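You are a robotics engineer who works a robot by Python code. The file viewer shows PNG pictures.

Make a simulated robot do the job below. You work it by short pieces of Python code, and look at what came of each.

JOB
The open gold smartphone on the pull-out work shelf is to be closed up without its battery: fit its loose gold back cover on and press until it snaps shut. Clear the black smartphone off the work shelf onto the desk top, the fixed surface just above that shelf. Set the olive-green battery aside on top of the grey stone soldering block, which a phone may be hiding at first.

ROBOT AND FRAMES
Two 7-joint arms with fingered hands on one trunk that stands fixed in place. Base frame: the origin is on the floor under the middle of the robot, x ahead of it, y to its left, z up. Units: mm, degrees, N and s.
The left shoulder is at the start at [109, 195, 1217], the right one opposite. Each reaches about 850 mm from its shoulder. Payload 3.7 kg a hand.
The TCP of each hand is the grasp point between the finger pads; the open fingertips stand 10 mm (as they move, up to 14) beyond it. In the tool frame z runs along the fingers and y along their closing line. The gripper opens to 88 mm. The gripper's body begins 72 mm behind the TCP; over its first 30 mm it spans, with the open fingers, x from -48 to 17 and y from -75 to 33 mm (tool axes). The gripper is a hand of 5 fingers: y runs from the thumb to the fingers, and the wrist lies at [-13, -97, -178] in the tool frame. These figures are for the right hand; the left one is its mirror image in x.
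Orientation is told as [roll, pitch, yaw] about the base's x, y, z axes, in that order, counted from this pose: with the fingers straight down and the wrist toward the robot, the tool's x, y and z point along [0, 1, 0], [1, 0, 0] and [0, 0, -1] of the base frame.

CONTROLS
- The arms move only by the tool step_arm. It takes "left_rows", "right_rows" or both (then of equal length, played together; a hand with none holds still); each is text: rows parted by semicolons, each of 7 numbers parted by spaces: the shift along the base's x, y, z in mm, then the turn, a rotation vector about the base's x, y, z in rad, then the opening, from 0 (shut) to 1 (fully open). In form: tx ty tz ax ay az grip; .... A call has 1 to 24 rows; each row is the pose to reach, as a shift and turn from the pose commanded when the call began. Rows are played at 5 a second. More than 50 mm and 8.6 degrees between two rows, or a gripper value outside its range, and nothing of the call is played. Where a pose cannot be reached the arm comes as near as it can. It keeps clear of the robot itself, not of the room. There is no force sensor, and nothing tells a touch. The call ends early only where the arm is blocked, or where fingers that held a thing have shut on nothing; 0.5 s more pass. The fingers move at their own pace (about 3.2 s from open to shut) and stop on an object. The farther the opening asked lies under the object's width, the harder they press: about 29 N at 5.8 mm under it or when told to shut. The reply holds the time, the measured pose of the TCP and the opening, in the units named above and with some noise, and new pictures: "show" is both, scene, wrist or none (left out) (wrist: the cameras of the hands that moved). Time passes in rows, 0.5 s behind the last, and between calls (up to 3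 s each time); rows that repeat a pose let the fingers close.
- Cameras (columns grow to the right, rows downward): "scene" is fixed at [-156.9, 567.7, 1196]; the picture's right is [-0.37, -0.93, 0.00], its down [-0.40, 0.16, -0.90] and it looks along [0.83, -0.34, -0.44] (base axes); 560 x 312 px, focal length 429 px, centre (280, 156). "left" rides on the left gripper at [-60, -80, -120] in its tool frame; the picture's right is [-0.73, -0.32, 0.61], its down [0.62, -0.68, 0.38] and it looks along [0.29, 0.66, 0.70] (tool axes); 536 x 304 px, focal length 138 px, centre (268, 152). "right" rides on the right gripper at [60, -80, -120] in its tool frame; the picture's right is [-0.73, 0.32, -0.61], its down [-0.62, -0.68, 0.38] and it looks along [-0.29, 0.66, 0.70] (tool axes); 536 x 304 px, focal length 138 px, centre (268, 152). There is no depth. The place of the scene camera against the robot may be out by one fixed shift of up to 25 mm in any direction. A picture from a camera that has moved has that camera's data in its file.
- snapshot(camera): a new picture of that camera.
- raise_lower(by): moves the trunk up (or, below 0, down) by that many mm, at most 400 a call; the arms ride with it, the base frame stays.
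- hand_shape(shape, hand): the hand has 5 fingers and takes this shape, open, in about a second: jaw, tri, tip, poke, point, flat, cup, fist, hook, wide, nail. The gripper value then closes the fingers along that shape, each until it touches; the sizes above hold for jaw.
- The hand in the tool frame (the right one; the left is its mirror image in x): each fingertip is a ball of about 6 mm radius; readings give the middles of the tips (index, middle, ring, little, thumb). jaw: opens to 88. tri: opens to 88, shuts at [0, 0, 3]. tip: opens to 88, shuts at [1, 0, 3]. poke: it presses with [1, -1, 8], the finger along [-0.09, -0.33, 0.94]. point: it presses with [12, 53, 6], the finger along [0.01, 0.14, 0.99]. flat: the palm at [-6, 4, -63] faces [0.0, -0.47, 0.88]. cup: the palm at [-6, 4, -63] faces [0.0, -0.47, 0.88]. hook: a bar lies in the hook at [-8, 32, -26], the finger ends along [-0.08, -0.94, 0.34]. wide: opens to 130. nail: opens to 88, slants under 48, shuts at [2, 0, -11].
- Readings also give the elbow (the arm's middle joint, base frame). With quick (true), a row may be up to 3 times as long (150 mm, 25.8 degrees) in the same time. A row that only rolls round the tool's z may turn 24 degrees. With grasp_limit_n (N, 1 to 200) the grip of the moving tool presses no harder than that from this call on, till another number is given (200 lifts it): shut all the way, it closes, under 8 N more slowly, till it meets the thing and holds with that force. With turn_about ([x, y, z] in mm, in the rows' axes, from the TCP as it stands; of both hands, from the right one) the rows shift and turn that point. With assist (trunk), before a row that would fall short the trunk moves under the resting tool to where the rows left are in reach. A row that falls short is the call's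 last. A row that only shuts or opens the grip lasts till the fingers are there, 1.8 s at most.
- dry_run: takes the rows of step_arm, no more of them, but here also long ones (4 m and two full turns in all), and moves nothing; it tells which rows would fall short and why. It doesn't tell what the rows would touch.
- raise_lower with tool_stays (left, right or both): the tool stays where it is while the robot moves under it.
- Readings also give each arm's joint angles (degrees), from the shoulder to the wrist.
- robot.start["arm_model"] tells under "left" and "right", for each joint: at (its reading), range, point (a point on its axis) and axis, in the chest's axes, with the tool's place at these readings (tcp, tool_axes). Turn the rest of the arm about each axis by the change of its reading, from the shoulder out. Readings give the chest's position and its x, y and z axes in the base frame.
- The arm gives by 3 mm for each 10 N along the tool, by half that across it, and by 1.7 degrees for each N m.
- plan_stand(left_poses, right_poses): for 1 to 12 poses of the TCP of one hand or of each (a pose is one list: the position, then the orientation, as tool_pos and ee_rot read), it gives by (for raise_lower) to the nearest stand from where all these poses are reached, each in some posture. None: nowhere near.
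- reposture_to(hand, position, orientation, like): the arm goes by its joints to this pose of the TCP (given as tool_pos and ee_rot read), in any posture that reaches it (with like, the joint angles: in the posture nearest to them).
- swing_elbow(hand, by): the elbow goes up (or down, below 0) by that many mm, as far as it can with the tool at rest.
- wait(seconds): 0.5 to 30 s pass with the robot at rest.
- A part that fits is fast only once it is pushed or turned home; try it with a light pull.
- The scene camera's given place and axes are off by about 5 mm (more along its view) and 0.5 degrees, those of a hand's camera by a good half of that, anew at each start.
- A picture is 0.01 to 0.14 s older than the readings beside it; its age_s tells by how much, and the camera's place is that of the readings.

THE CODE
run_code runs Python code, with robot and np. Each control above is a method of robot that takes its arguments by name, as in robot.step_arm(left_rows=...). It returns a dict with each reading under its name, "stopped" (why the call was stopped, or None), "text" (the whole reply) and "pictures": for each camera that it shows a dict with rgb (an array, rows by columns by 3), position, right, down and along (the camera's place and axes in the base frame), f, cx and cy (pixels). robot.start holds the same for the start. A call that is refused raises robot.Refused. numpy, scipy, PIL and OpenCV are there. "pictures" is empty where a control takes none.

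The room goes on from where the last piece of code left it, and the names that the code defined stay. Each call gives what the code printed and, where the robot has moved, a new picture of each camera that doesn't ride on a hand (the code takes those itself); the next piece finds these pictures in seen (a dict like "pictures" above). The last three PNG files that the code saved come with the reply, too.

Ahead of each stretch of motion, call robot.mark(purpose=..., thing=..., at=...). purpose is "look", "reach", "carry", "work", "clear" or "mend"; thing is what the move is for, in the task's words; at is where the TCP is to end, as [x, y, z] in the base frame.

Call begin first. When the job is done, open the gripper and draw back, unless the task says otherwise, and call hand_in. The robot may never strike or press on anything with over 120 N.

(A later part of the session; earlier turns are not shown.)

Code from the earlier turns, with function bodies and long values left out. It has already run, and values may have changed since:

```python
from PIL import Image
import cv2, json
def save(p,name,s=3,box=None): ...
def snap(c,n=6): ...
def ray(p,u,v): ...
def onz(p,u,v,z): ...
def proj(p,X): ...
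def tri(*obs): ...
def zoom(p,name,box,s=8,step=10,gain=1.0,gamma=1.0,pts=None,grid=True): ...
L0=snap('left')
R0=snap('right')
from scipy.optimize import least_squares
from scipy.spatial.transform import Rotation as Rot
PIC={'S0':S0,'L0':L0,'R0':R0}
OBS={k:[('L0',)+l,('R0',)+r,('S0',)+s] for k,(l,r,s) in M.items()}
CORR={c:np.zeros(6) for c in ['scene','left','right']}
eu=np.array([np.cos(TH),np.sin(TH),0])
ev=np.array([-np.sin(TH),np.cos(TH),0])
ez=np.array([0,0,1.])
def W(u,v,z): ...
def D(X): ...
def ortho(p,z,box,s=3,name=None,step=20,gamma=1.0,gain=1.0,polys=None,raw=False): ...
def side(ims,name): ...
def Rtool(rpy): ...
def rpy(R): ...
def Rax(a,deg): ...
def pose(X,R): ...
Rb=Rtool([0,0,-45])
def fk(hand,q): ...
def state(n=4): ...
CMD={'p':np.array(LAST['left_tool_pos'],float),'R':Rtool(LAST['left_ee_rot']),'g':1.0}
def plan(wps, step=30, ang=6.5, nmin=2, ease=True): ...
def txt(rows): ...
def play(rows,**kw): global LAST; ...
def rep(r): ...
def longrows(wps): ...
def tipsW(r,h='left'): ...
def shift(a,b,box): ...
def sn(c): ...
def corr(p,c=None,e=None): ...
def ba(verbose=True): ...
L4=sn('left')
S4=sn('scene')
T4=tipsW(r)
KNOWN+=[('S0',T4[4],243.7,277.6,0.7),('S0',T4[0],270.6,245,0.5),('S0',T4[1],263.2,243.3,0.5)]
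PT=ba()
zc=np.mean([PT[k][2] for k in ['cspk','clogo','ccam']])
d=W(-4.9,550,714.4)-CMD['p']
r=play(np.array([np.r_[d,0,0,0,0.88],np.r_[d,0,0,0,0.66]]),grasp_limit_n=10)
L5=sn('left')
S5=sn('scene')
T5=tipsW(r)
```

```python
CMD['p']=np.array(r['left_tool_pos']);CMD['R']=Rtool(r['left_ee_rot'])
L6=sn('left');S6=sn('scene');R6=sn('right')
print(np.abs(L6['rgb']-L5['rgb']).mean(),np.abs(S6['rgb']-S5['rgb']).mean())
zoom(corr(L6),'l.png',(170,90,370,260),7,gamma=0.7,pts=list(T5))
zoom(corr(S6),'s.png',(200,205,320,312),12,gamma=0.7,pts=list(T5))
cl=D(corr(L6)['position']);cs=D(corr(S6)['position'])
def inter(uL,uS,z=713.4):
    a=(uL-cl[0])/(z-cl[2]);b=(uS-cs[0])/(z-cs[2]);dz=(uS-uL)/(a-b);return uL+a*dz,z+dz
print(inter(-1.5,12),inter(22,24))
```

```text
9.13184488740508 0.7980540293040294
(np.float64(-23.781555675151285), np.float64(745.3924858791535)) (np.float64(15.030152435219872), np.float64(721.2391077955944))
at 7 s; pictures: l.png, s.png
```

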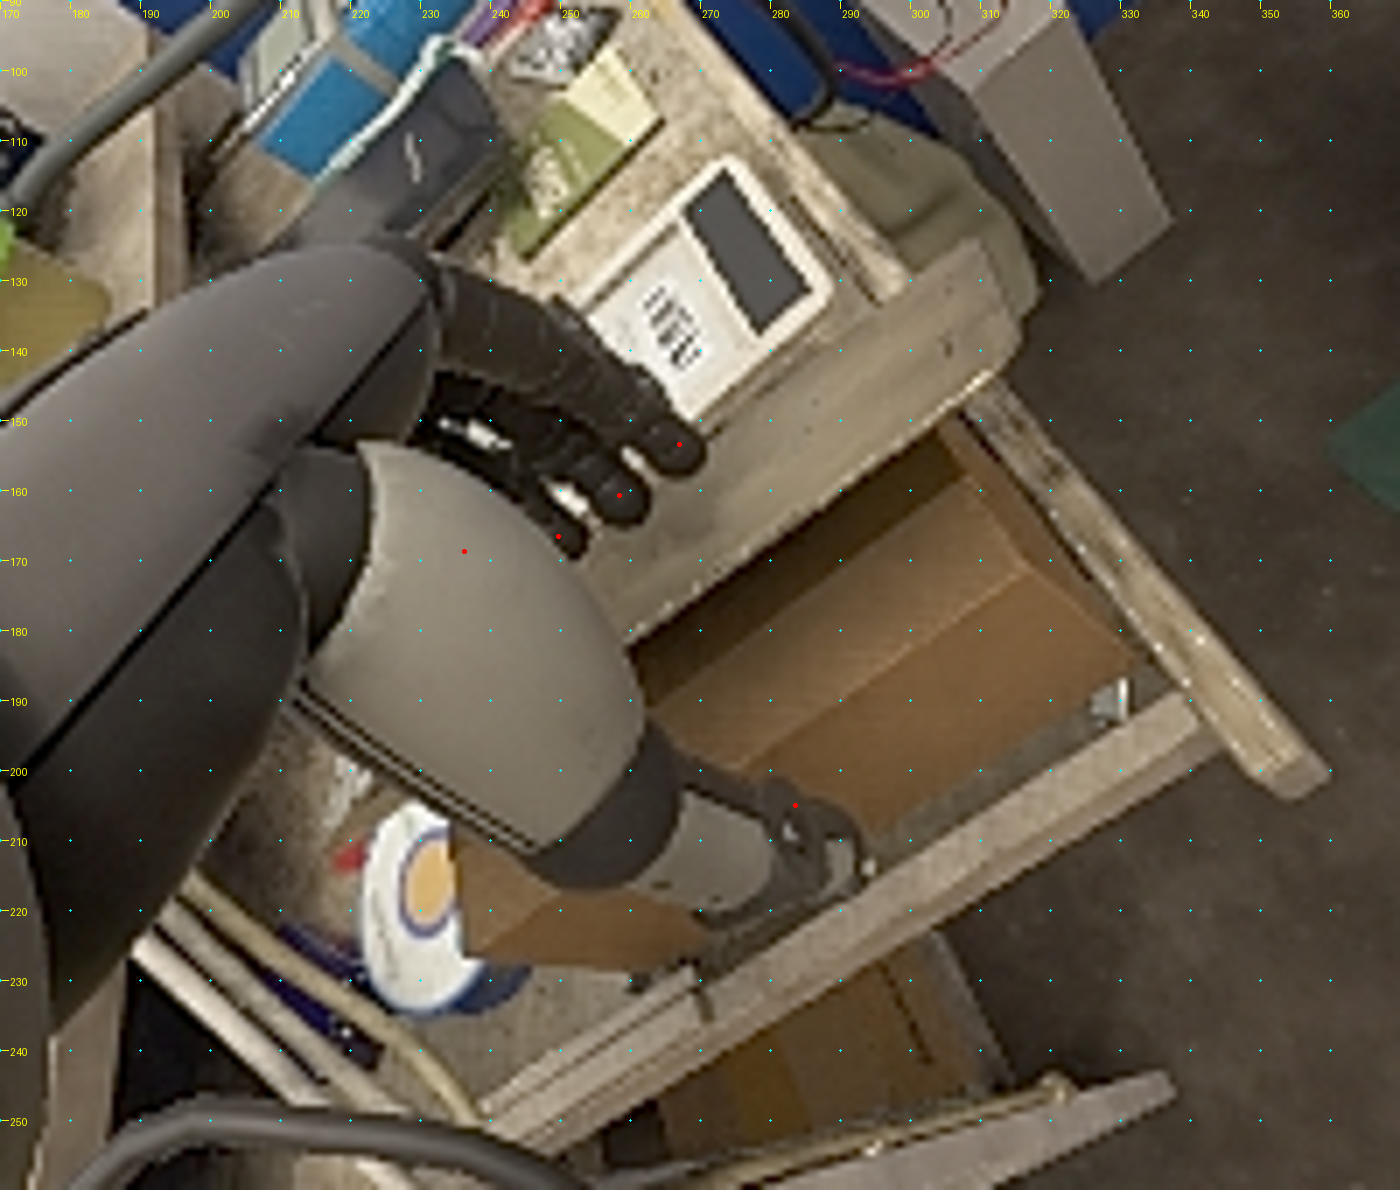

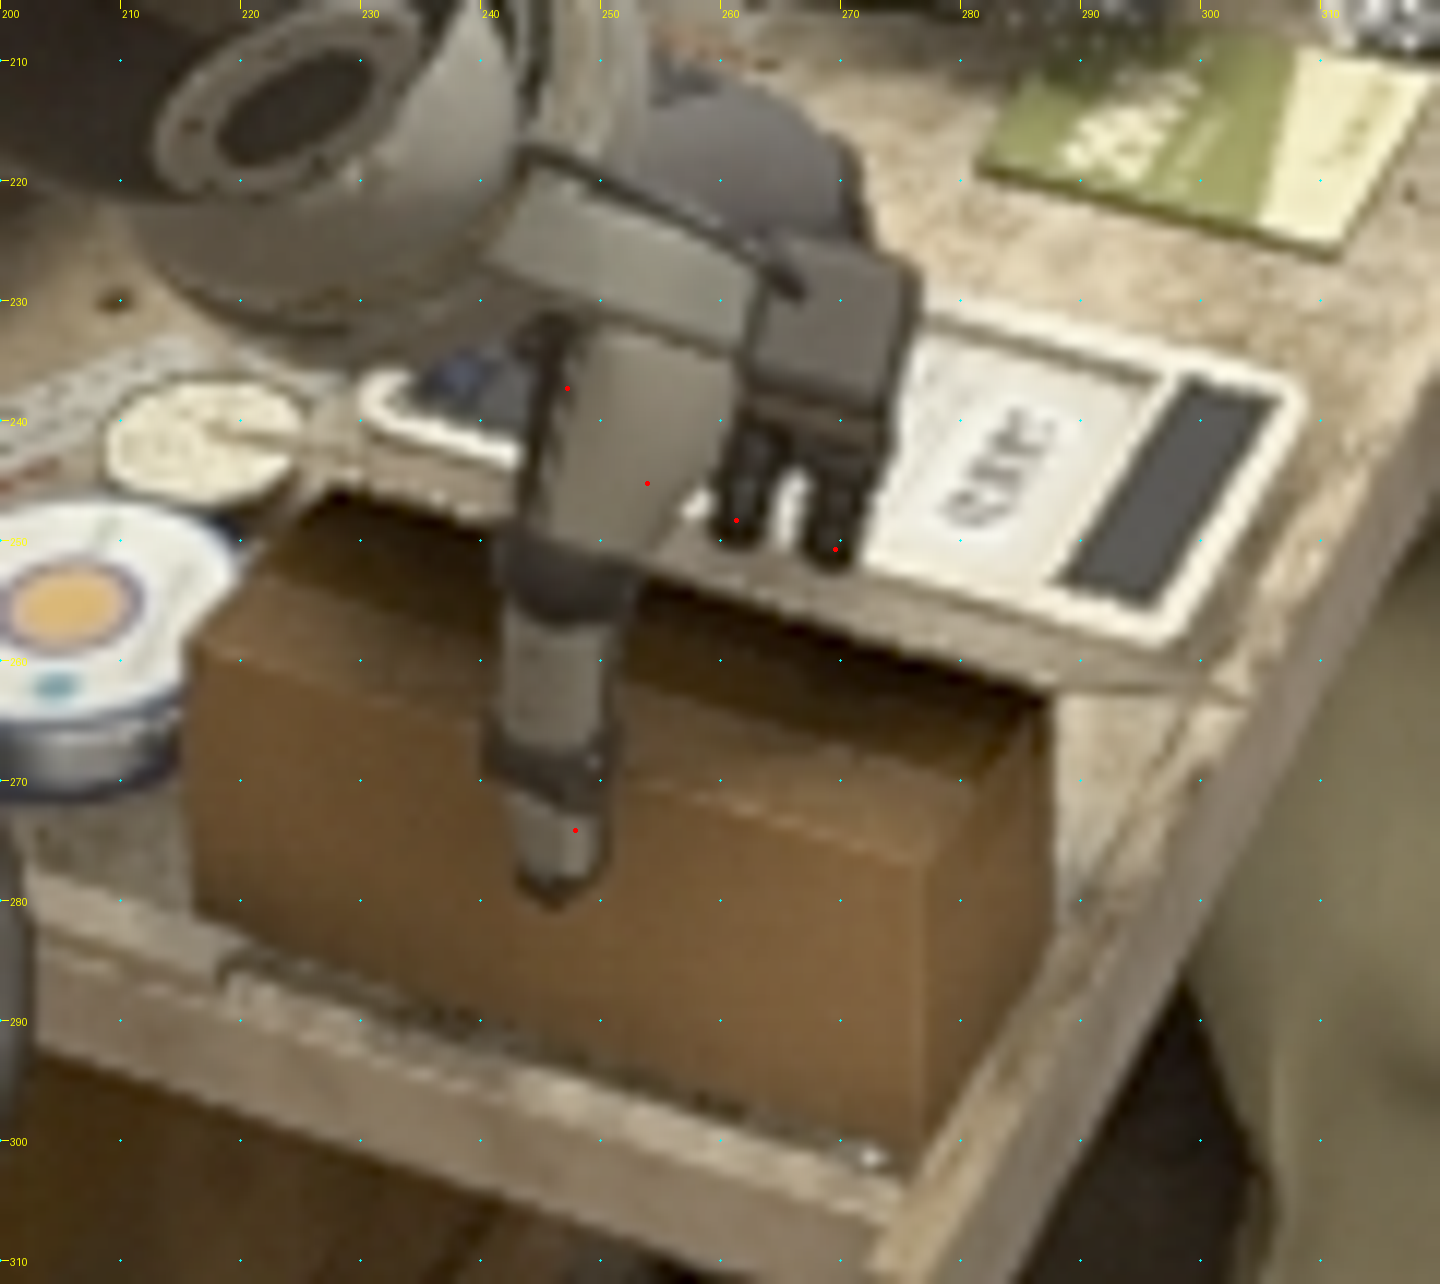

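```python
PIC['L6']=L6
for k,uv in {'pk1':(273.6,113.6),'pk2':(267.2,119.3),'pk3':(278.8,138),'pk4':(286.3,131.3),'barc':(266.2,136.8),'bat_cn':(264.3,106.6),'bat_on':(244.6,126.6),'bat_cf':(257.4,96.6),'blogo':(229,112.4)}.items(): OBS[k].append(('L6',)+uv)
OBS['bx_nlt']=[('L6',316.3,171.3),('S0',277,276.5)]
OBS['bx_flt']=[('L6',236.3,226.6),('S0',215.5,258.5)]
OBS['bx_nlb']=[('L6',332.6,183.7),('S0',277.3,299.8)]
PT=ba(False)
for k in ['bx_nlt','bx_flt','bx_nlb','cspk','chip']: print(k,D(PT[k]).round(1))
zoom(corr(L6),'l.png',(260,110,340,190),16,gamma=0.7,step=5)
a=Image.fromarray(L0['rgb'].astype(np.uint8)).crop((190,110,310,250)).resize((840,980),Image.BICUBIC)
b=Image.fromarray(R0['rgb'][:,::-1].astype(np.uint8)).crop((190,110,310,250)).resize((840,980),Image.BICUBIC)
side([a.point(lambda x:255*(x/255)**.6),b.point(lambda x:255*(x/255)**.6)],'m.png')
```

```text
{'scene': array([-0.88, 12.98, 11.7 ,  0.04, -0.12,  0.16]), 'left': array([ 0.21, -1.17, -1.37,  0.03, -0.15, -0.1 ]), 'right': array([ 3.08,  0.31,  3.62, -0.17,  0.16,  0.06])} 0.5871809130864308
{'L0': array([ 0.06,  0.06,  0.13, -0.06,  0.03,  0.02]), 'R0': array([-0.2 ,  0.19,  1.12, -0.12,  0.08, -0.01]), 'L1': array([ 0.9 ,  0.74, -1.66, -0.  ,  0.05,  0.03]), 'L2': array([ 0.09,  0.33,  0.39, -0.02,  0.08,  0.04]), 'R3': array([ 0.45, -0.16, -0.85,  0.09, -0.05,  0.02]), 'L4': array([ 0.36,  0.06, -0.55,  0.05, -0.01,  0.  ]), 'L6': array([-0.65, -0.73,  0.12,  0.03, -0.18, -0.08])}
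bx_nlt [-27.7 504.9 713.6]
bx_flt [-27.1 616.5 714. ]
bx_nlb [-29.4 504.  666.8]
cspk [-19.2 490.3 713.4]
chip [183.6 626.6 663. ]
at 7 s; pictures: l.png, m.png
```

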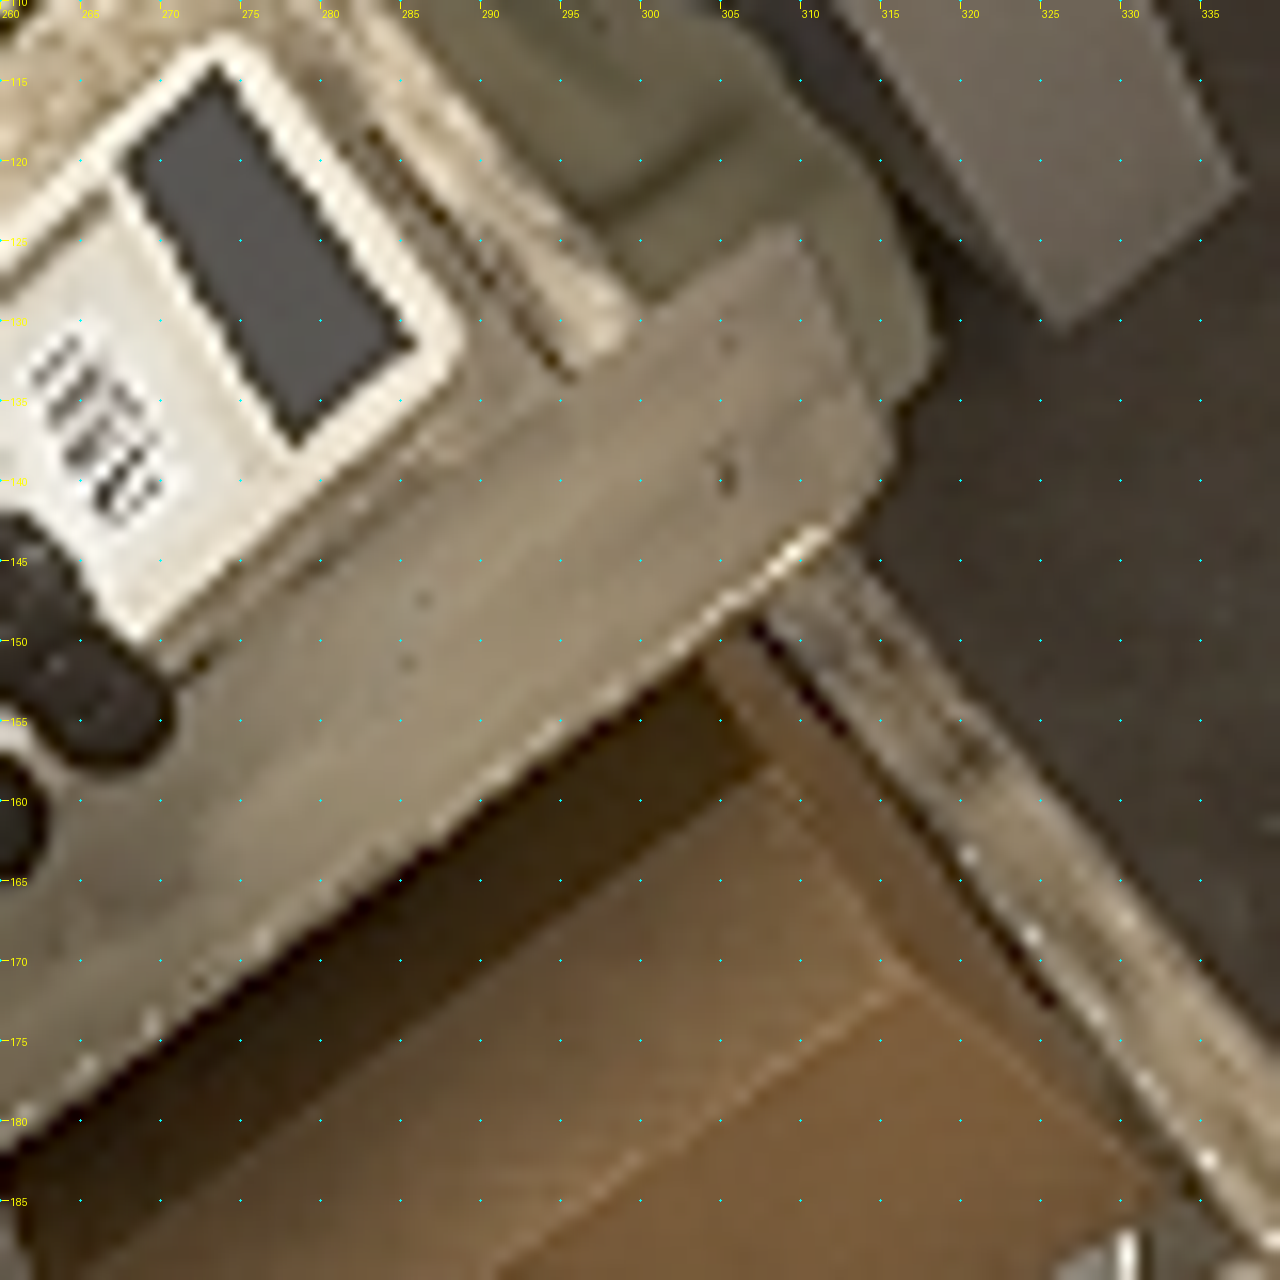

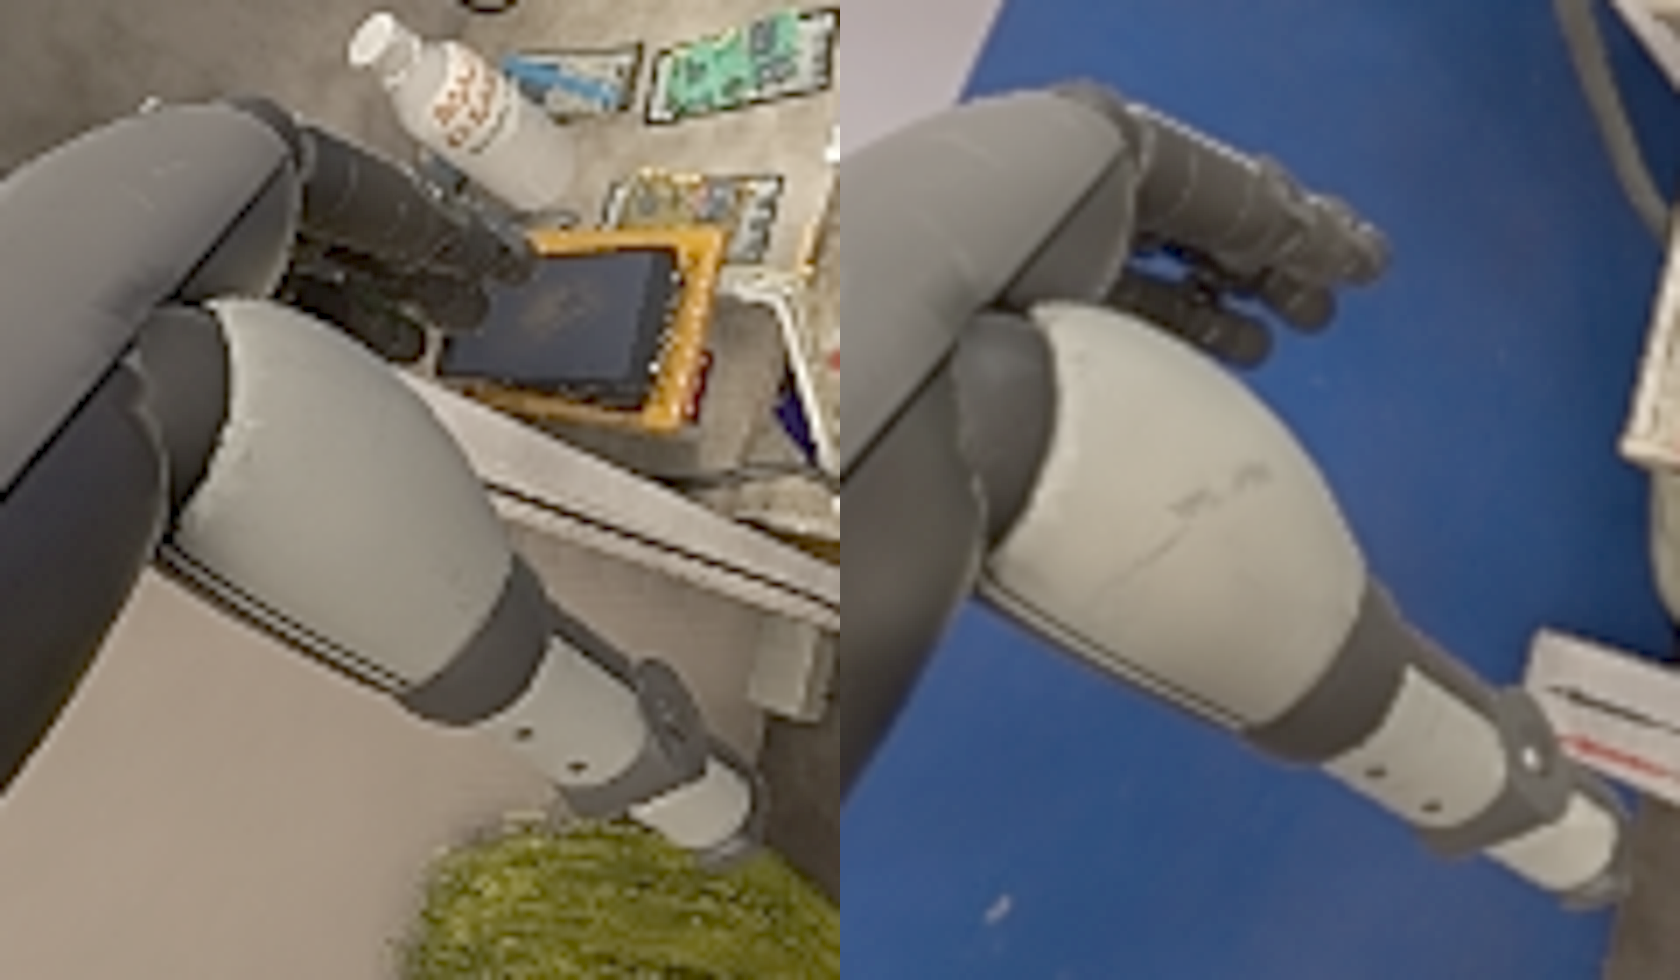

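```python
def corr(p,c=None,e=None):
    c=np.array(CORR[p['cam']] if c is None else c,float)
    c[:6]=c[:6]+(p.get('e',0) if e is None else e)
    if 'A' not in p:
        A=np.stack([p['right'],p['down'],p['along']],1); U,_,Vt=np.linalg.svd(A); p['A']=U@Vt
    A=p['A']
    q=dict(p); q['position']=p['position']+A@c[:3]
    B=A@cv2.Rodrigues(np.radians(c[3:6]))[0]
    q['right'],q['down'],q['along']=B.T
    q['f']=p['f']*(1+c[6]/100)
    return q
for c in CORR: CORR[c]=np.r_[CORR[c][:6],0]
# nominal mounts in the tool frame
Al=np.array([[-0.7256,-0.3237,0.6071],[0.6241,-0.6812,0.3828],[0.2897,0.6567,0.6963]])
TL=dict(position=np.array([-60,-80,-120.]),right=Al[0],down=Al[1],along=Al[2],f=138.1,cx=268,cy=152,cam='left')
mx=np.array([-1,1,1.])
TR=dict(position=np.array([60,-80,-120.]),right=-Al[0]*mx,down=Al[1]*mx,along=Al[2]*mx,f=138.1,cx=268,cy=152,cam='right')
def ml(x,y): return np.array([190+x/7,110+y/7])
def mr(x,y): return np.array([536-(190+(x-840)/7),110+y/7])
HF=[(ml(525,733),mr(1376,772),[0,-50,-35]),(ml(576,767),mr(1431,807),[0,-52,-27]),(ml(207,302),mr(1032,310),[-12,-35,-80]),(ml(552,636),mr(1408,664),[-8,-45,-40]),(ml(707,757),mr(1574,792),[-6,-52,-12]),(ml(512,555),mr(1364,578),[-10,-38,-45]),(ml(160,545),mr(982,568),[0,-55,-85]),(ml(300,150),mr(1138,140),[-18,25,-70])]
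tl=np.array([[-5.1,48.9,1.6],[8.7,50,2.9],[23.4,50.1,0],[0.3,-49.7,1]])
HK=[(tl[0],ml(508,257),mr(1363,256),.4),(tl[1],ml(462,302),mr(1309,305),.4),(tl[2],ml(398,338),mr(1243,342),.6),(tl[3],ml(712,808),mr(1578,850),1.2)]
def ba(verbose=True,sf=2.0,sa=8.):
    names=[k for k in OBS if len(OBS[k])>1]
    X0=[tri(*[(corr(PIC[n]),u,v) for n,u,v in OBS[k]])[0] for k in names]
    cams=['scene','left','right']; hp=[n for n in PIC if PIC[n]['cam']!='scene']; o=21+6*len(hp)
    x0=np.concatenate([CORR[c] for c in cams]+[np.zeros(6*len(hp))]+X0+[np.array(h[2],float) for h in HF])
    idx={n:([i for i,k in enumerate(names) for ob in OBS[k] if ob[0]==n],np.array([ob[1:] for k in names for ob in OBS[k] if ob[0]==n]).reshape(-1,2)) for n in PIC}
    N=len(names)
    def f(x):
        C={c:x[7*i:7*i+7] for i,c in enumerate(cams)}; E={n:x[21+6*i:27+6*i] for i,n in enumerate(hp)}
        Q={n:corr(p,C[p['cam']],E.get(n,0)) for n,p in PIC.items()}
        r=[C['scene']/np.array([12,12,16,.5,.5,.5,sf]),C['left']/np.array([2.5,2.5,sa,.3,.3,.3,sf]),C['right']/np.array([2.5,2.5,sa,.3,.3,.3,sf])]
        r+=[E[n]/np.array([.6,.6,.6,.1,.1,.1])/PIC[n].get('sig',1) for n in hp]
        X=x[o:].reshape(-1,3)
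        for n,(ii,uv) in idx.items():
            if len(ii): r.append(((proj(Q[n],X[ii])-uv)/0.35).ravel())
        for n,Xk,u,v,s in KNOWN:
            if n=='S0': r.append((proj(Q[n],Xk)-[u,v])/s)
        a=corr(TL,C['left']);b=corr(TR,C['right'])
        for i,h in enumerate(HF): r+=[(proj(a,X[N+i])-h[0])/.4,(proj(b,X[N+i])-h[1])/.4,(X[N+i]-h[2])/8]
        for Xk,l,rr,s in HK: r+=[(proj(a,Xk)-l)/s,(proj(b,Xk*mx)-rr)/s]
        return np.concatenate(r)
    # hand features are in the left tool frame
    global proj
    f0=f
    def f(x):
        C={c:x[7*i:7*i+7] for i,c in enumerate(cams)}; E={n:x[21+6*i:27+6*i] for i,n in enumerate(hp)}
        Q={n:corr(p,C[p['cam']],E.get(n,0)) for n,p in PIC.items()}
        r=[C['scene']/np.array([12,12,16,.5,.5,.5,sf]),C['left']/np.array([2.5,2.5,sa,.3,.3,.3,sf]),C['right']/np.array([2.5,2.5,sa,.3,.3,.3,sf])]
        r+=[E[n]/np.array([.6,.6,.6,.1,.1,.1])/PIC[n].get('sig',1) for n in hp]
        X=x[o:].reshape(-1,3)
        for n,(ii,uv) in idx.items():
            if len(ii): r.append(((proj(Q[n],X[ii])-uv)/0.35).ravel())
        for n,Xk,u,v,s in KNOWN:
            if n=='S0': r.append((proj(Q[n],Xk)-[u,v])/s)
        a=corr(TL,C['left']);b=corr(TR,C['right'])
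        for i,h in enumerate(HF): r+=[(proj(a,X[N+i])-h[0])/.4,(proj(b,X[N+i]*mx)-h[1])/.4,(X[N+i]-h[2])/8]
        for Xk,l,rr,s in HK: r+=[(proj(a,Xk)-l)/s,(proj(b,Xk*mx)-rr)/s]
        return np.concatenate(r)
    s=least_squares(f,x0,loss='soft_l1',f_scale=2)
    for i,c in enumerate(cams): CORR[c]=s.x[7*i:7*i+7]
    for i,n in enumerate(hp): PIC[n]['e']=s.x[21+6*i:27+6*i]
    cov=np.linalg.inv(s.jac.T@s.jac); sd=np.sqrt(np.diag(cov))
    PT={k:s.x[o+3*i:o+3+3*i] for i,k in enumerate(names)}
    print({c:CORR[c].round(2) for c in cams},'cost',s.cost,'\n sd',sd[:21].round(2))
    if verbose:
      print({n:PIC[n]['e'].round(2) for n in hp})
      for i,k in enumerate(names): print(k,D(PT[k]).round(1),sd[o+3*i:o+3+3*i].round(1),[round(float(np.linalg.norm(proj(corr(PIC[n]),PT[k])-[u,v])),1) for n,u,v in OBS[k]])
      print(s.x[o+3*N:].reshape(-1,3).round(1),s.fun[-16:].round(1))
    return PT
PT=ba(False,sf=0.01);print(D(PT['cspk']),D(PT['chip']))
PT=ba(True,sf=3)
```

```text
{'scene': array([-1.39, 12.07, 13.06, -0.06, -0.12,  0.16, -0.  ]), 'left': array([-0.85, -0.17,  0.61,  0.05, -0.03, -0.14,  0.  ]), 'right': array([ 2.18, -0.55,  7.67, -0.07,  0.12,  0.06,  0.  ])} cost 83.13949702675728 
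 sd [2.06 2.34 1.56 0.17 0.15 0.13 0.01 0.44 0.49 1.1  0.14 0.13 0.13 0.01
 0.46 0.52 1.08 0.17 0.15 0.11 0.01]
[-18.28377502 491.64692045 712.21710943] [184.96846055 627.97062419 661.22651229]
{'scene': array([-2.87,  9.55, 25.89, -0.28, -0.04,  0.06, -1.55]), 'left': array([-1.44, -0.21, -1.18,  0.03,  0.16, -0.16,  0.99]), 'right': array([ 2.47, -0.55,  5.26, -0.07,  0.07,  0.02,  1.7 ])} cost 79.67491449962858 
 sd [2.11 2.49 7.99 0.19 0.16 0.13 1.   0.51 0.5  1.51 0.14 0.15 0.13 0.56
 0.49 0.53 1.61 0.17 0.16 0.11 0.91]
{'L0': array([ 0.12, -0.33,  0.22,  0.04,  0.04,  0.01]), 'R0': array([ 0.05,  0.44,  0.28, -0.14,  0.03, -0.06]), 'L1': array([ 1.47,  0.01, -0.87,  0.08,  0.06,  0.02]), 'L2': array([ 0.15,  0.14,  0.35, -0.01,  0.08,  0.02]), 'R3': array([ 0.64,  0.17, -1.12,  0.06, -0.05, -0.01]), 'L4': array([ 0.52, -0.14, -0.5 ,  0.04,  0.01, -0.01]), 'L6': array([-0.46, -0.94,  0.14,  0.02, -0.16, -0.1 ])}
bat_cn [191.8 523.3 662.3] [1.3 0.8 1.4] [0.4, 0.4, 0.5, 0.5, 0.1, 0.2, 0.2, 0.1]
bat_on [191.6 590.1 662.4] [1.4 0.8 1.5] [0.4, 0.3, 0.3, 0.3, 0.1, 0.2, 0.1, 0.5]
bat_cf [247.6 523.9 662.6] [1.4 0.9 1.5] [0.2, 0.1, 0.3, 0.5, 0.3, 0.1, 0.3, 0.3]
chip [186.2 628.7 658.8] [1.5 0.8 1.7] [0.1, 0.1, 0.1, 0.2, 0.1]
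purple [143.  696.6 734. ] [1.4 0.8 1.4] [0.1, 0.2, 0.1, 0.1, 0.2]
bflash [243.1 697.4 688.4] [1.8 0.9 1.9] [0.5, 0.3, 0.4, 0.2, 0.3]
blogo [253.2 603.4 686. ] [1.5 0.9 1.6] [0.1, 0.2, 0.1, 0.2, 0.1, 0.2, 0.2]
pcam [ 91.1 639.1 671.6] [1.3 0.7 1.5] [0.4, 0.0, 0.2, 0.3]
sim1 [129.3 616.  669.6] [1.3 0.7 1.5] [0.2, 0.0, 0.1, 0.1, 0.1]
sim2 [109.  616.4 669.6] [1.3 0.7 1.4] [0.2, 0.2, 0.1, 0.2, 0.1]
barc [111.  552.1 663.4] [1.2 0.7 1.3] [0.6, 0.1, 0.2, 0.5, 0.1, 0.4, 0.1]
st_fl [311.1 763.2 843.4] [2.1 1.  1.7] [0.2, 0.0, 0.1]
st_fr [425.9 761.7 845.4] [2.9 1.1 2.1] [0.4, 0.2, 0.5]
red [328.4 761.6 816. ] [2.1 1.  1.7] [0.8, 0.1, 0.2, 0.3]
fr_a [207.1 716.5 734. ] [1.6 0.9 1.6] [0.2, 0.2, 0.7, 0.1, 0.3]
fr_b [159.1 711.3 734. ] [1.5 0.8 1.5] [0.3, 0.5, 0.6, 0.3, 0.2]
fr_c [147.  818.3 735.3] [1.8 1.1 1.8] [0.4, 0.4, 0.2]
fr_d [111.1 723.8 736.3] [2.9 0.8 2.4] [0.1, 0.0, 0.1]
ccam [-23.6 610.2 714. ] [1.7 0.6 1.7] [0.0, 0.0]
cspk [-18.7 491.5 713. ] [1.  0.6 1.5] [0.1, 0.4, 0.3, 0.2, 0.2]
clogo [ -3.9 518.  712.7] [1.2 0.6 1.6] [0.2, 0.1, 0.2, 0.4]
reel [ 11.7 663.9 675.2] [1.8 0.7 1.9] [0.0, 0.1, 0.2, 0.1]
reeldot [ -4.  655.9 675. ] [1.7 0.6 1.8] [0.3, 0.1, 0.2, 0.0]
tin [ 61.3 669.4 669.3] [2.2 0.8 2.3] [0.1, 0.1, 0.0]
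redp [ 45.8 710.9 658.1] [2.2 0.8 2.2] [0.1, 0.1, 0.1, 0.1]
blk [135.  703.1 660. ] [1.5 0.8 1.7] [0.1, 0.1, 0.2, 0.1, 0.1]
pk1 [141.7 515.  668.1] [1.2 0.7 1.2] [0.3, 0.1, 0.5, 0.7, 0.5, 0.4, 0.3]
pk2 [141.5 531.5 668.3] [1.2 0.7 1.3] [0.2, 0.2, 0.5, 0.2, 0.3, 0.2, 0.3]
pk3 [ 82.7 531.4 667.7] [1.9 1.1 2.2] [0.2, 0.4, 0.2, 0.3, 0.3]
pk4 [ 81.4 514.1 669.2] [1.7 1.1 2. ] [0.2, 0.1, 0.4, 0.3, 0.2]
bx_nlt [-27.5 506.1 713.7] [1.4 0.8 2. ] [0.3, 0.6]
bx_flt [-26.5 617.3 713.1] [1.8 0.6 1.7] [0.1, 0.2]
bx_nlb [-29.  505.1 666.5] [1.3 0.8 1.9] [0.3, 0.5]
[[ -2.4 -45.5 -38.2]
 [ -1.6 -48.1 -30. ]
 [-20.  -25.1 -86.2]
 [-10.4 -39.5 -40. ]
 [ -8.5 -49.5 -13.9]
 [-12.8 -33.1 -46.1]
 [ -3.6 -33.7 -79.4]
 [-14.6  19.4 -63.8]] [ 0.8  0.6  1.6  0.6  0.2  0.1  0.2 -0.7  0.6  1.  -0.3  0.6 -0.1 -1.
  0.2 -2.1]
at 7 s; pictures: none, as the robot has not moved
```

```python
robot.mark(purpose='mend',thing='gold back cover',at=[float(x) for x in (CMD['p']+[0,0,3]).round()])
r=play(np.array([[0,0,1.5,0,0,0,0.66],[0,0,3,0,0,0,0.66]]))
L7=sn('left');S7=sn('scene');T7=tipsW(r);print(D(T7).round(1),D(L7['position']))
zoom(corr(L7),'l.png',(220,90,370,250),8,pts=list(T7),gamma=.7)
side([ortho(p,712.5,(-60,465,50,635),3.6,step=10,gamma=.7) for p in (L6,S6,L7,S7)],'a.png')
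```

```text
t 8.1 stop None uvz [ -5.2 550.9 718.2] cmd [ -4.6 549.4 717.5] rot [0.0, 0.2, -45.2] cmd [  0.    0.2 -45.2] w 59.3
  q [41.0, 104.5, -74.1, 119.8, 13.8, 9.5, 40.7] elbow [-236.  505. 1168.] tips [[-5.8, 35.6, 4.6], [8.3, 35.5, 3.4], [23.5, 35.1, 0.6], [36.0, 36.1, -9.7], [0.7, -36.0, 3.0]]
[[ 30.4 545.  713.5]
 [ 30.4 559.1 714.7]
 [ 30.  574.3 717.5]
 [ 31.1 586.8 727.8]
 [-41.2 551.7 715.3]] [-84.85281374 491.72205564 838.3       ]
at 8 s; pictures: scene, l.png, a.png
```

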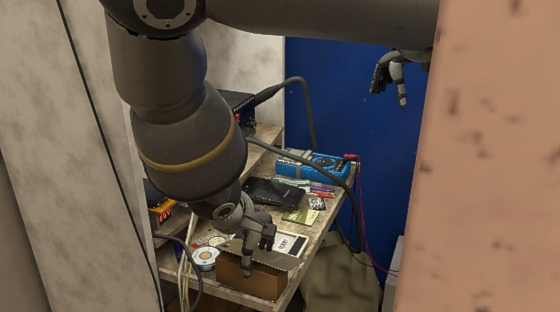

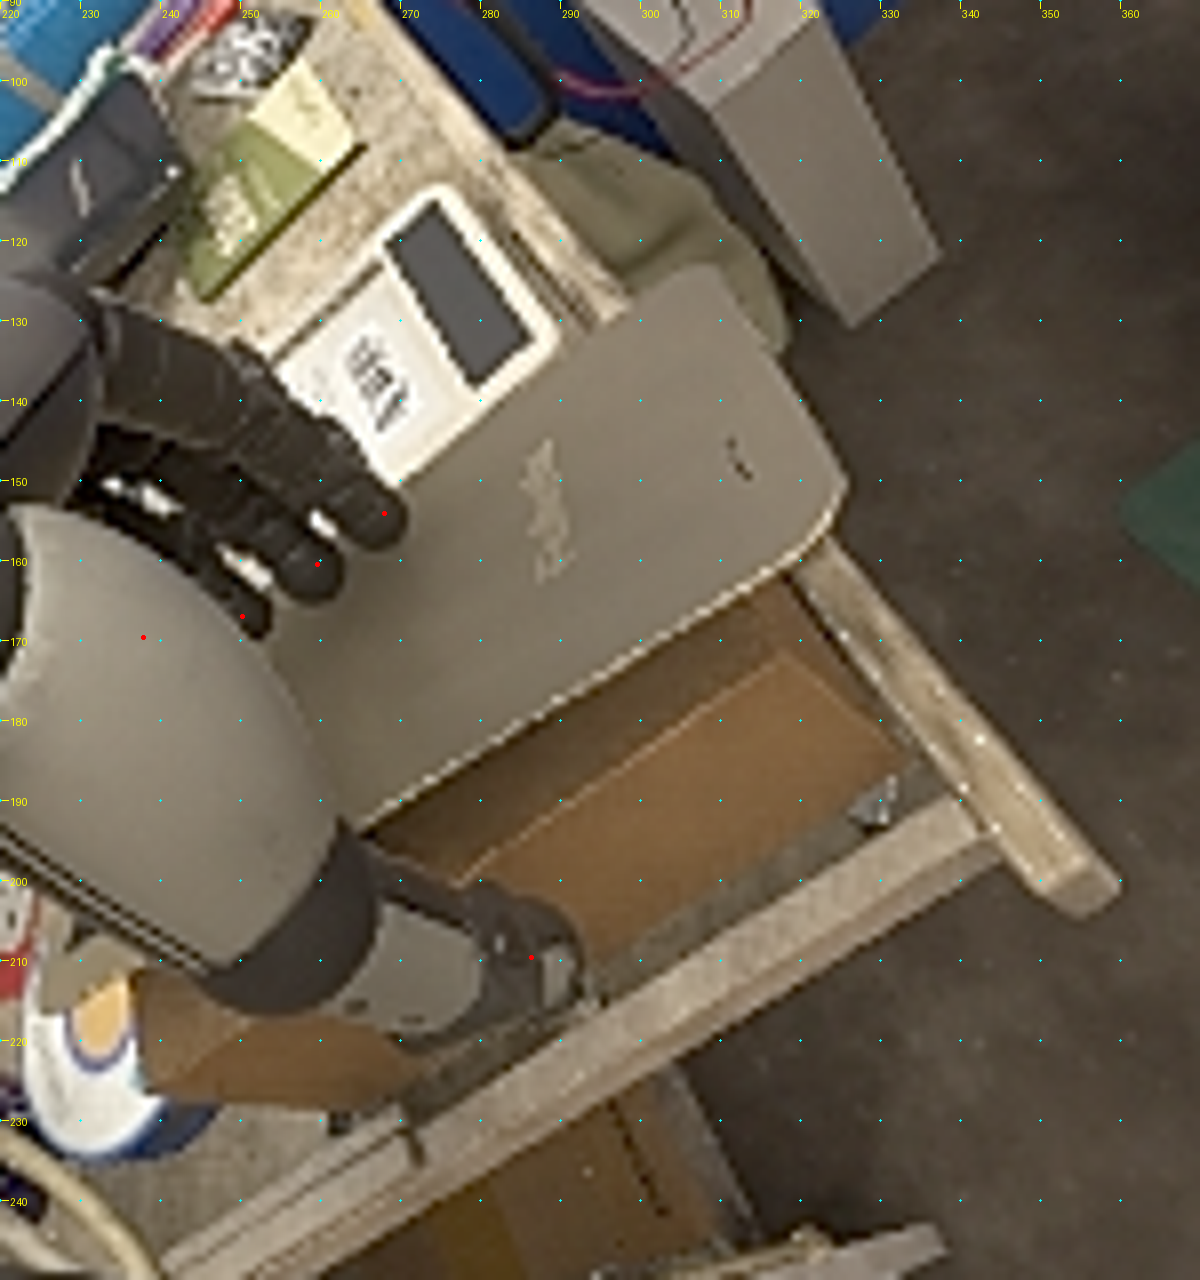

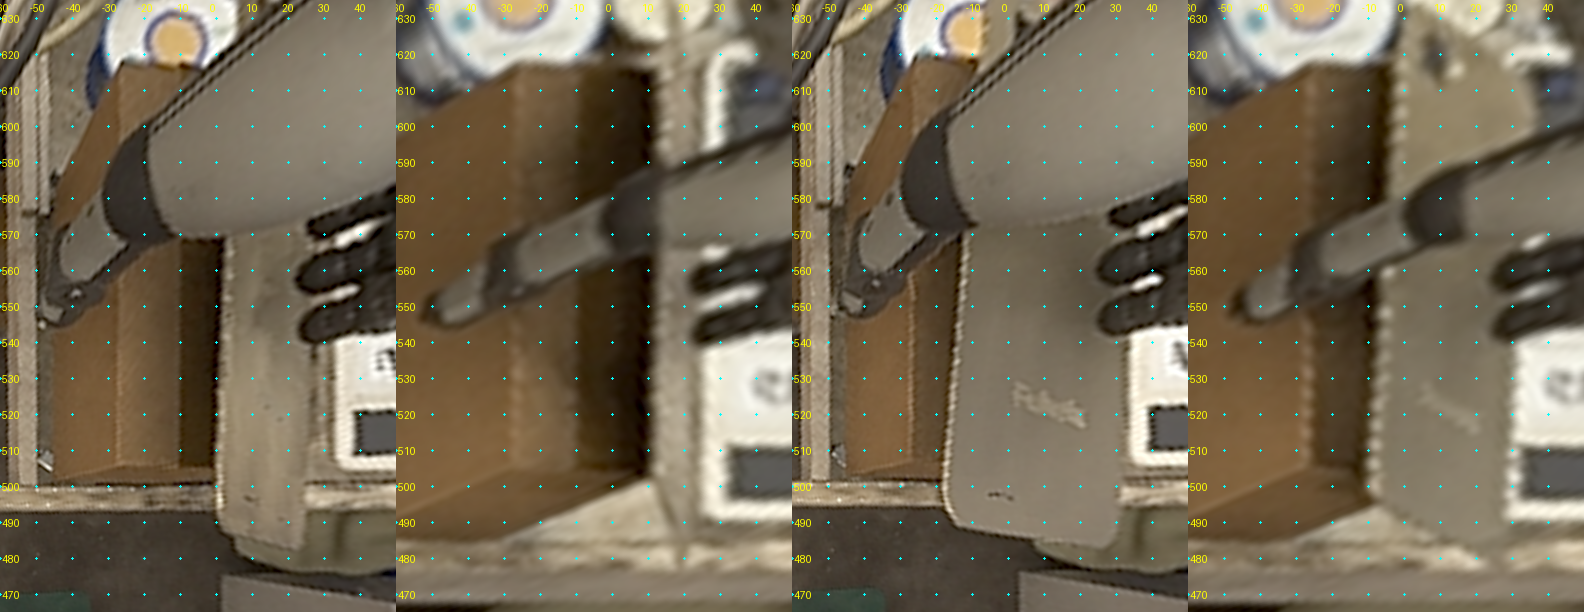

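```python
L8=sn('left');S8=sn('scene')
print(shift(L7,L8,(285,135,330,185)))
zoom(corr(L8),'l.png',(240,110,340,210),12,gamma=.7,step=5)
zoom(corr(S8),'s.png',(205,225,315,290),14,gamma=.7,step=5)
```

```text
[0.02 0.01]
at 8 s; pictures: l.png, s.png
```

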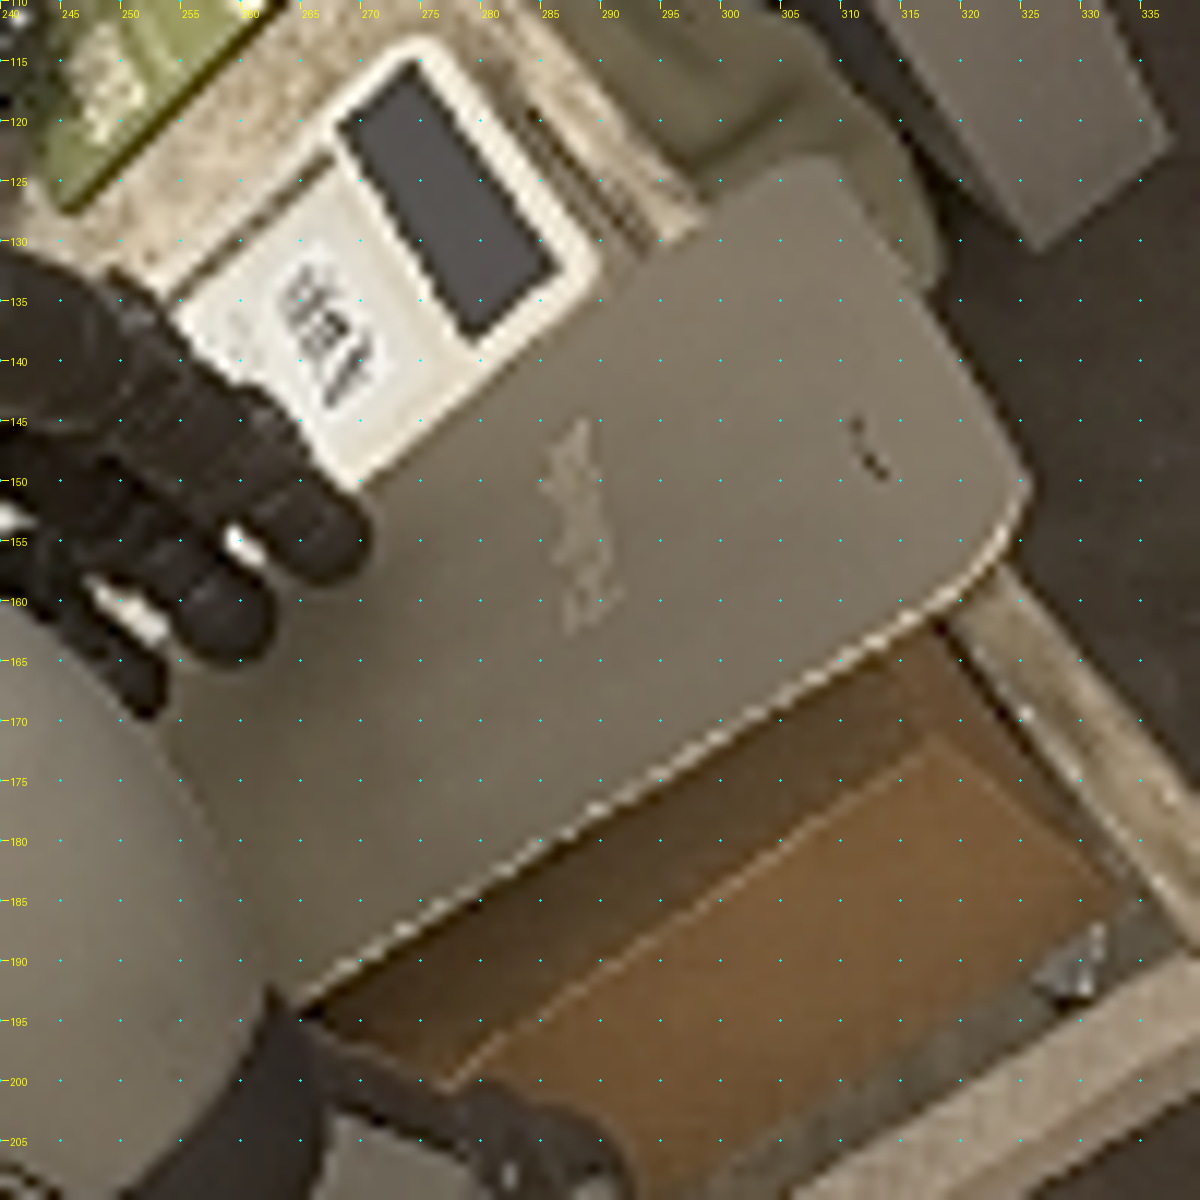

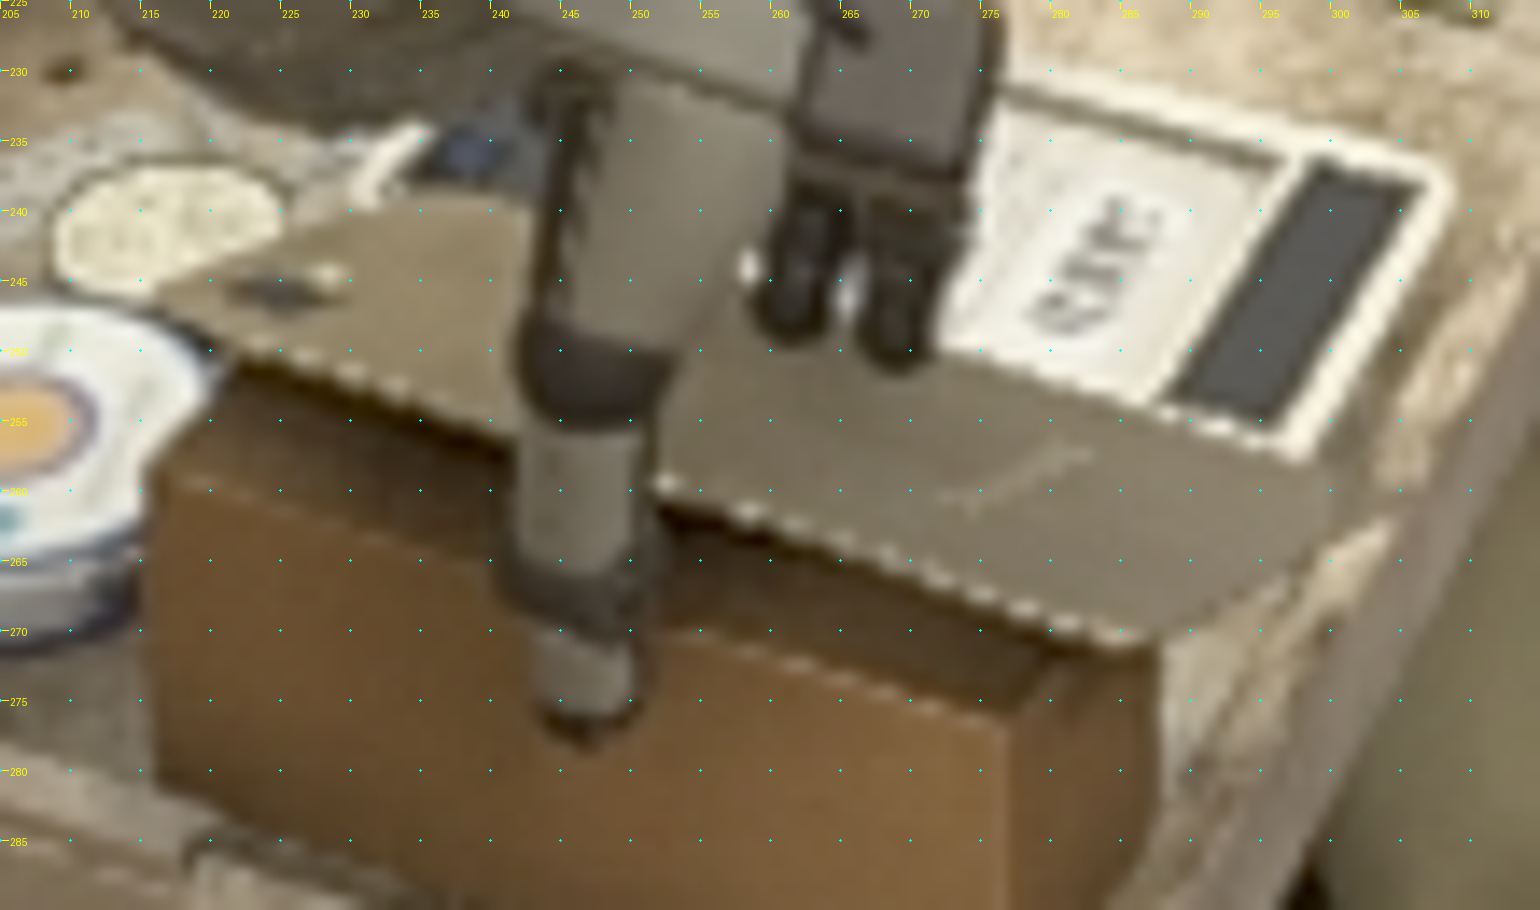

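```python
Bm=np.stack([eu,ev,ez],1)
def fitplate(pts,edges,x0,hw=34.5,hl=70.5,flat=False):
    def T(x): return Bm@Rot.from_rotvec(np.radians(x[3:6])).as_matrix(),W(*x[:3])
    E={'l':([-hw,-50,0],[-hw,50,0]),'r':([hw,-50,0],[hw,50,0]),'n':([-20,-hl,0],[20,-hl,0]),'f':([-20,hl,0],[20,hl,0])}
    def f(x):
        R,t=T(x);r=[]
        for p,m,uv in pts: r+=list(proj(p,R@np.r_[m,0]+t)-uv)
        for p,e,uvs in edges:
            a,b=[proj(p,R@np.array(q)+t) for q in E[e]];n=np.array([a[1]-b[1],b[0]-a[0]]);n/=np.linalg.norm(n)
            r+=[(np.array(uv)-a)@n for uv in uvs]
        if flat: r+=[x[3]*20,x[4]*20]
        return np.array(r)
    s=least_squares(f,x0);print('fit',s.x.round(1),'rms',np.sqrt(np.mean(s.fun**2)).round(2));return T(s.x)
a,b=corr(L8),corr(S8)
R,t=fitplate([(a,(-14.2,-61.2),(312.3,147.6)),(a,(0.5,-35),(288.3,154)),(b,(-19.3,58),(225,245.8)),(b,(-8.8,58),(228.3,244.6)),(b,(0.5,-35),(277.3,259))],
 [(a,'l',[(265,193.8),(290,177.8),(316,161.3)]),(a,'r',[(270.5,150.6),(282,141),(297,129.3)]),(a,'n',[(318.3,136),(324,146.3)]),(b,'l',[(222,250.3),(241,256.3),(256,260.9),(280,269.7)]),(b,'r',[(238,239.3),(273,250),(290,255.3)])],[0,552,720,0,20,0])
print(((T7-t)@R).round(1),[((W(u,555,711)-t)@R).round(1) for u in (15,20,25)])
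a,b=corr(L6),corr(S6)
R,t=fitplate([(a,(-14.2,-61.2),(305.3,139.2))],
 [(a,'l',[(261,180.8),(285,162.7),(305,148)]),(a,'r',[(273,151),(294,134.5),(305,126.2)]),(a,'n',[(311.8,128),(314,133.5)]),(b,'l',[(228,245.2),(255,253.5),(283,261.8)])],[0,552,720,0,35,0])
print(((T5-t)@R).round(1),[((W(u,555,711)-t)@R).round(1) for u in (15,20,25)])
print(D(onz(corr(S8),288,284,661)),D(onz(corr(S8),277.3,299.8,661)))
o,d=ray(corr(S8),287.9,273);o=D(o);d=D(d);print(o+d*(505.5-o[1])/d[1])
```

```text
fit [ 11.8 555.4 714.6  -1.9  21.   -7.2] rms 0.43
[[ 18.9  -8.1   5.5]
 [ 16.6   5.8   6.8]
 [ 13.4  20.7   9.4]
 [  9.1  32.7  19.5]
 [-48.9  -9.8 -18.5]] [array([ 4.3,  0.2, -2.2]), array([ 8.9,  0.8, -0.4]), array([13.5,  1.4,  1.4])]
fit [ 17.6 554.3 712.2  -2.3  35.9  -6.6] rms 0.26
[[ 13.4  -9.4   5.9]
 [  9.5   5.3   6.4]
 [  6.5  19.2   8.4]
 [  0.3  32.3  18.9]
 [-43.4  -9.4 -33.3]] [array([-1.5,  0.5, -2.5]), array([2.5, 1. , 0.5]), array([6.5, 1.5, 3.4])]
[ 16.88333738 504.00777342 661.        ] [-23.49586602 506.53742961 661.        ]
[ 19.70968496 505.5        682.45045704]
at 8 s; pictures: none, as the robot has not moved
```

```python
robot.mark(purpose='mend',thing='gold back cover',at=[float(x) for x in (CMD['p']+[0,0,8]).round()])
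r=play(np.array([np.r_[W(-.3,0,2),0,0,0,0.66],np.r_[W(-.6,0,4),0,0,0,0.66],np.r_[W(-1,0,6),0,0,0,0.66],np.r_[W(-1,0,8),0,0,0,0.66],np.r_[W(-1,0,9),0,0,0,0.9]]))
L9=sn('left');S9=sn('scene');T9=tipsW(r);print(D(T9).round(1),D(L9['position']))
zoom(corr(L9),'l.png',(220,90,370,250),8,pts=list(T9),gamma=.7)
side([ortho(p,712.3,(-60,465,60,635),6,step=10,gamma=.8) for p in (L9,S9)],'a.png')
```

```text
t 9.6 stop None uvz [ -6.5 548.7 725.5] cmd [ -5.6 549.4 726.5] rot [0.0, 0.2, -45.2] cmd [  0.    0.2 -45.2] w 80.0
  q [40.7, 106.2, -73.5, 120.9, 13.9, 10.0, 41.3] elbow [-237.  503. 1178.] tips [[-4.5, 45.9, 3.8], [9.3, 45.9, 2.1], [23.0, 46.0, 0.3], [35.4, 44.7, -14.2], [0.3, -45.9, 2.6]]
[[ 39.4 544.1 721.5]
 [ 39.4 557.9 723.2]
 [ 39.6 571.6 725. ]
 [ 38.4 584.  739.5]
 [-52.4 549.2 723.1]] [-86.19631663 491.08565953 848.        ]
at 10 s; pictures: scene, l.png, a.png
```

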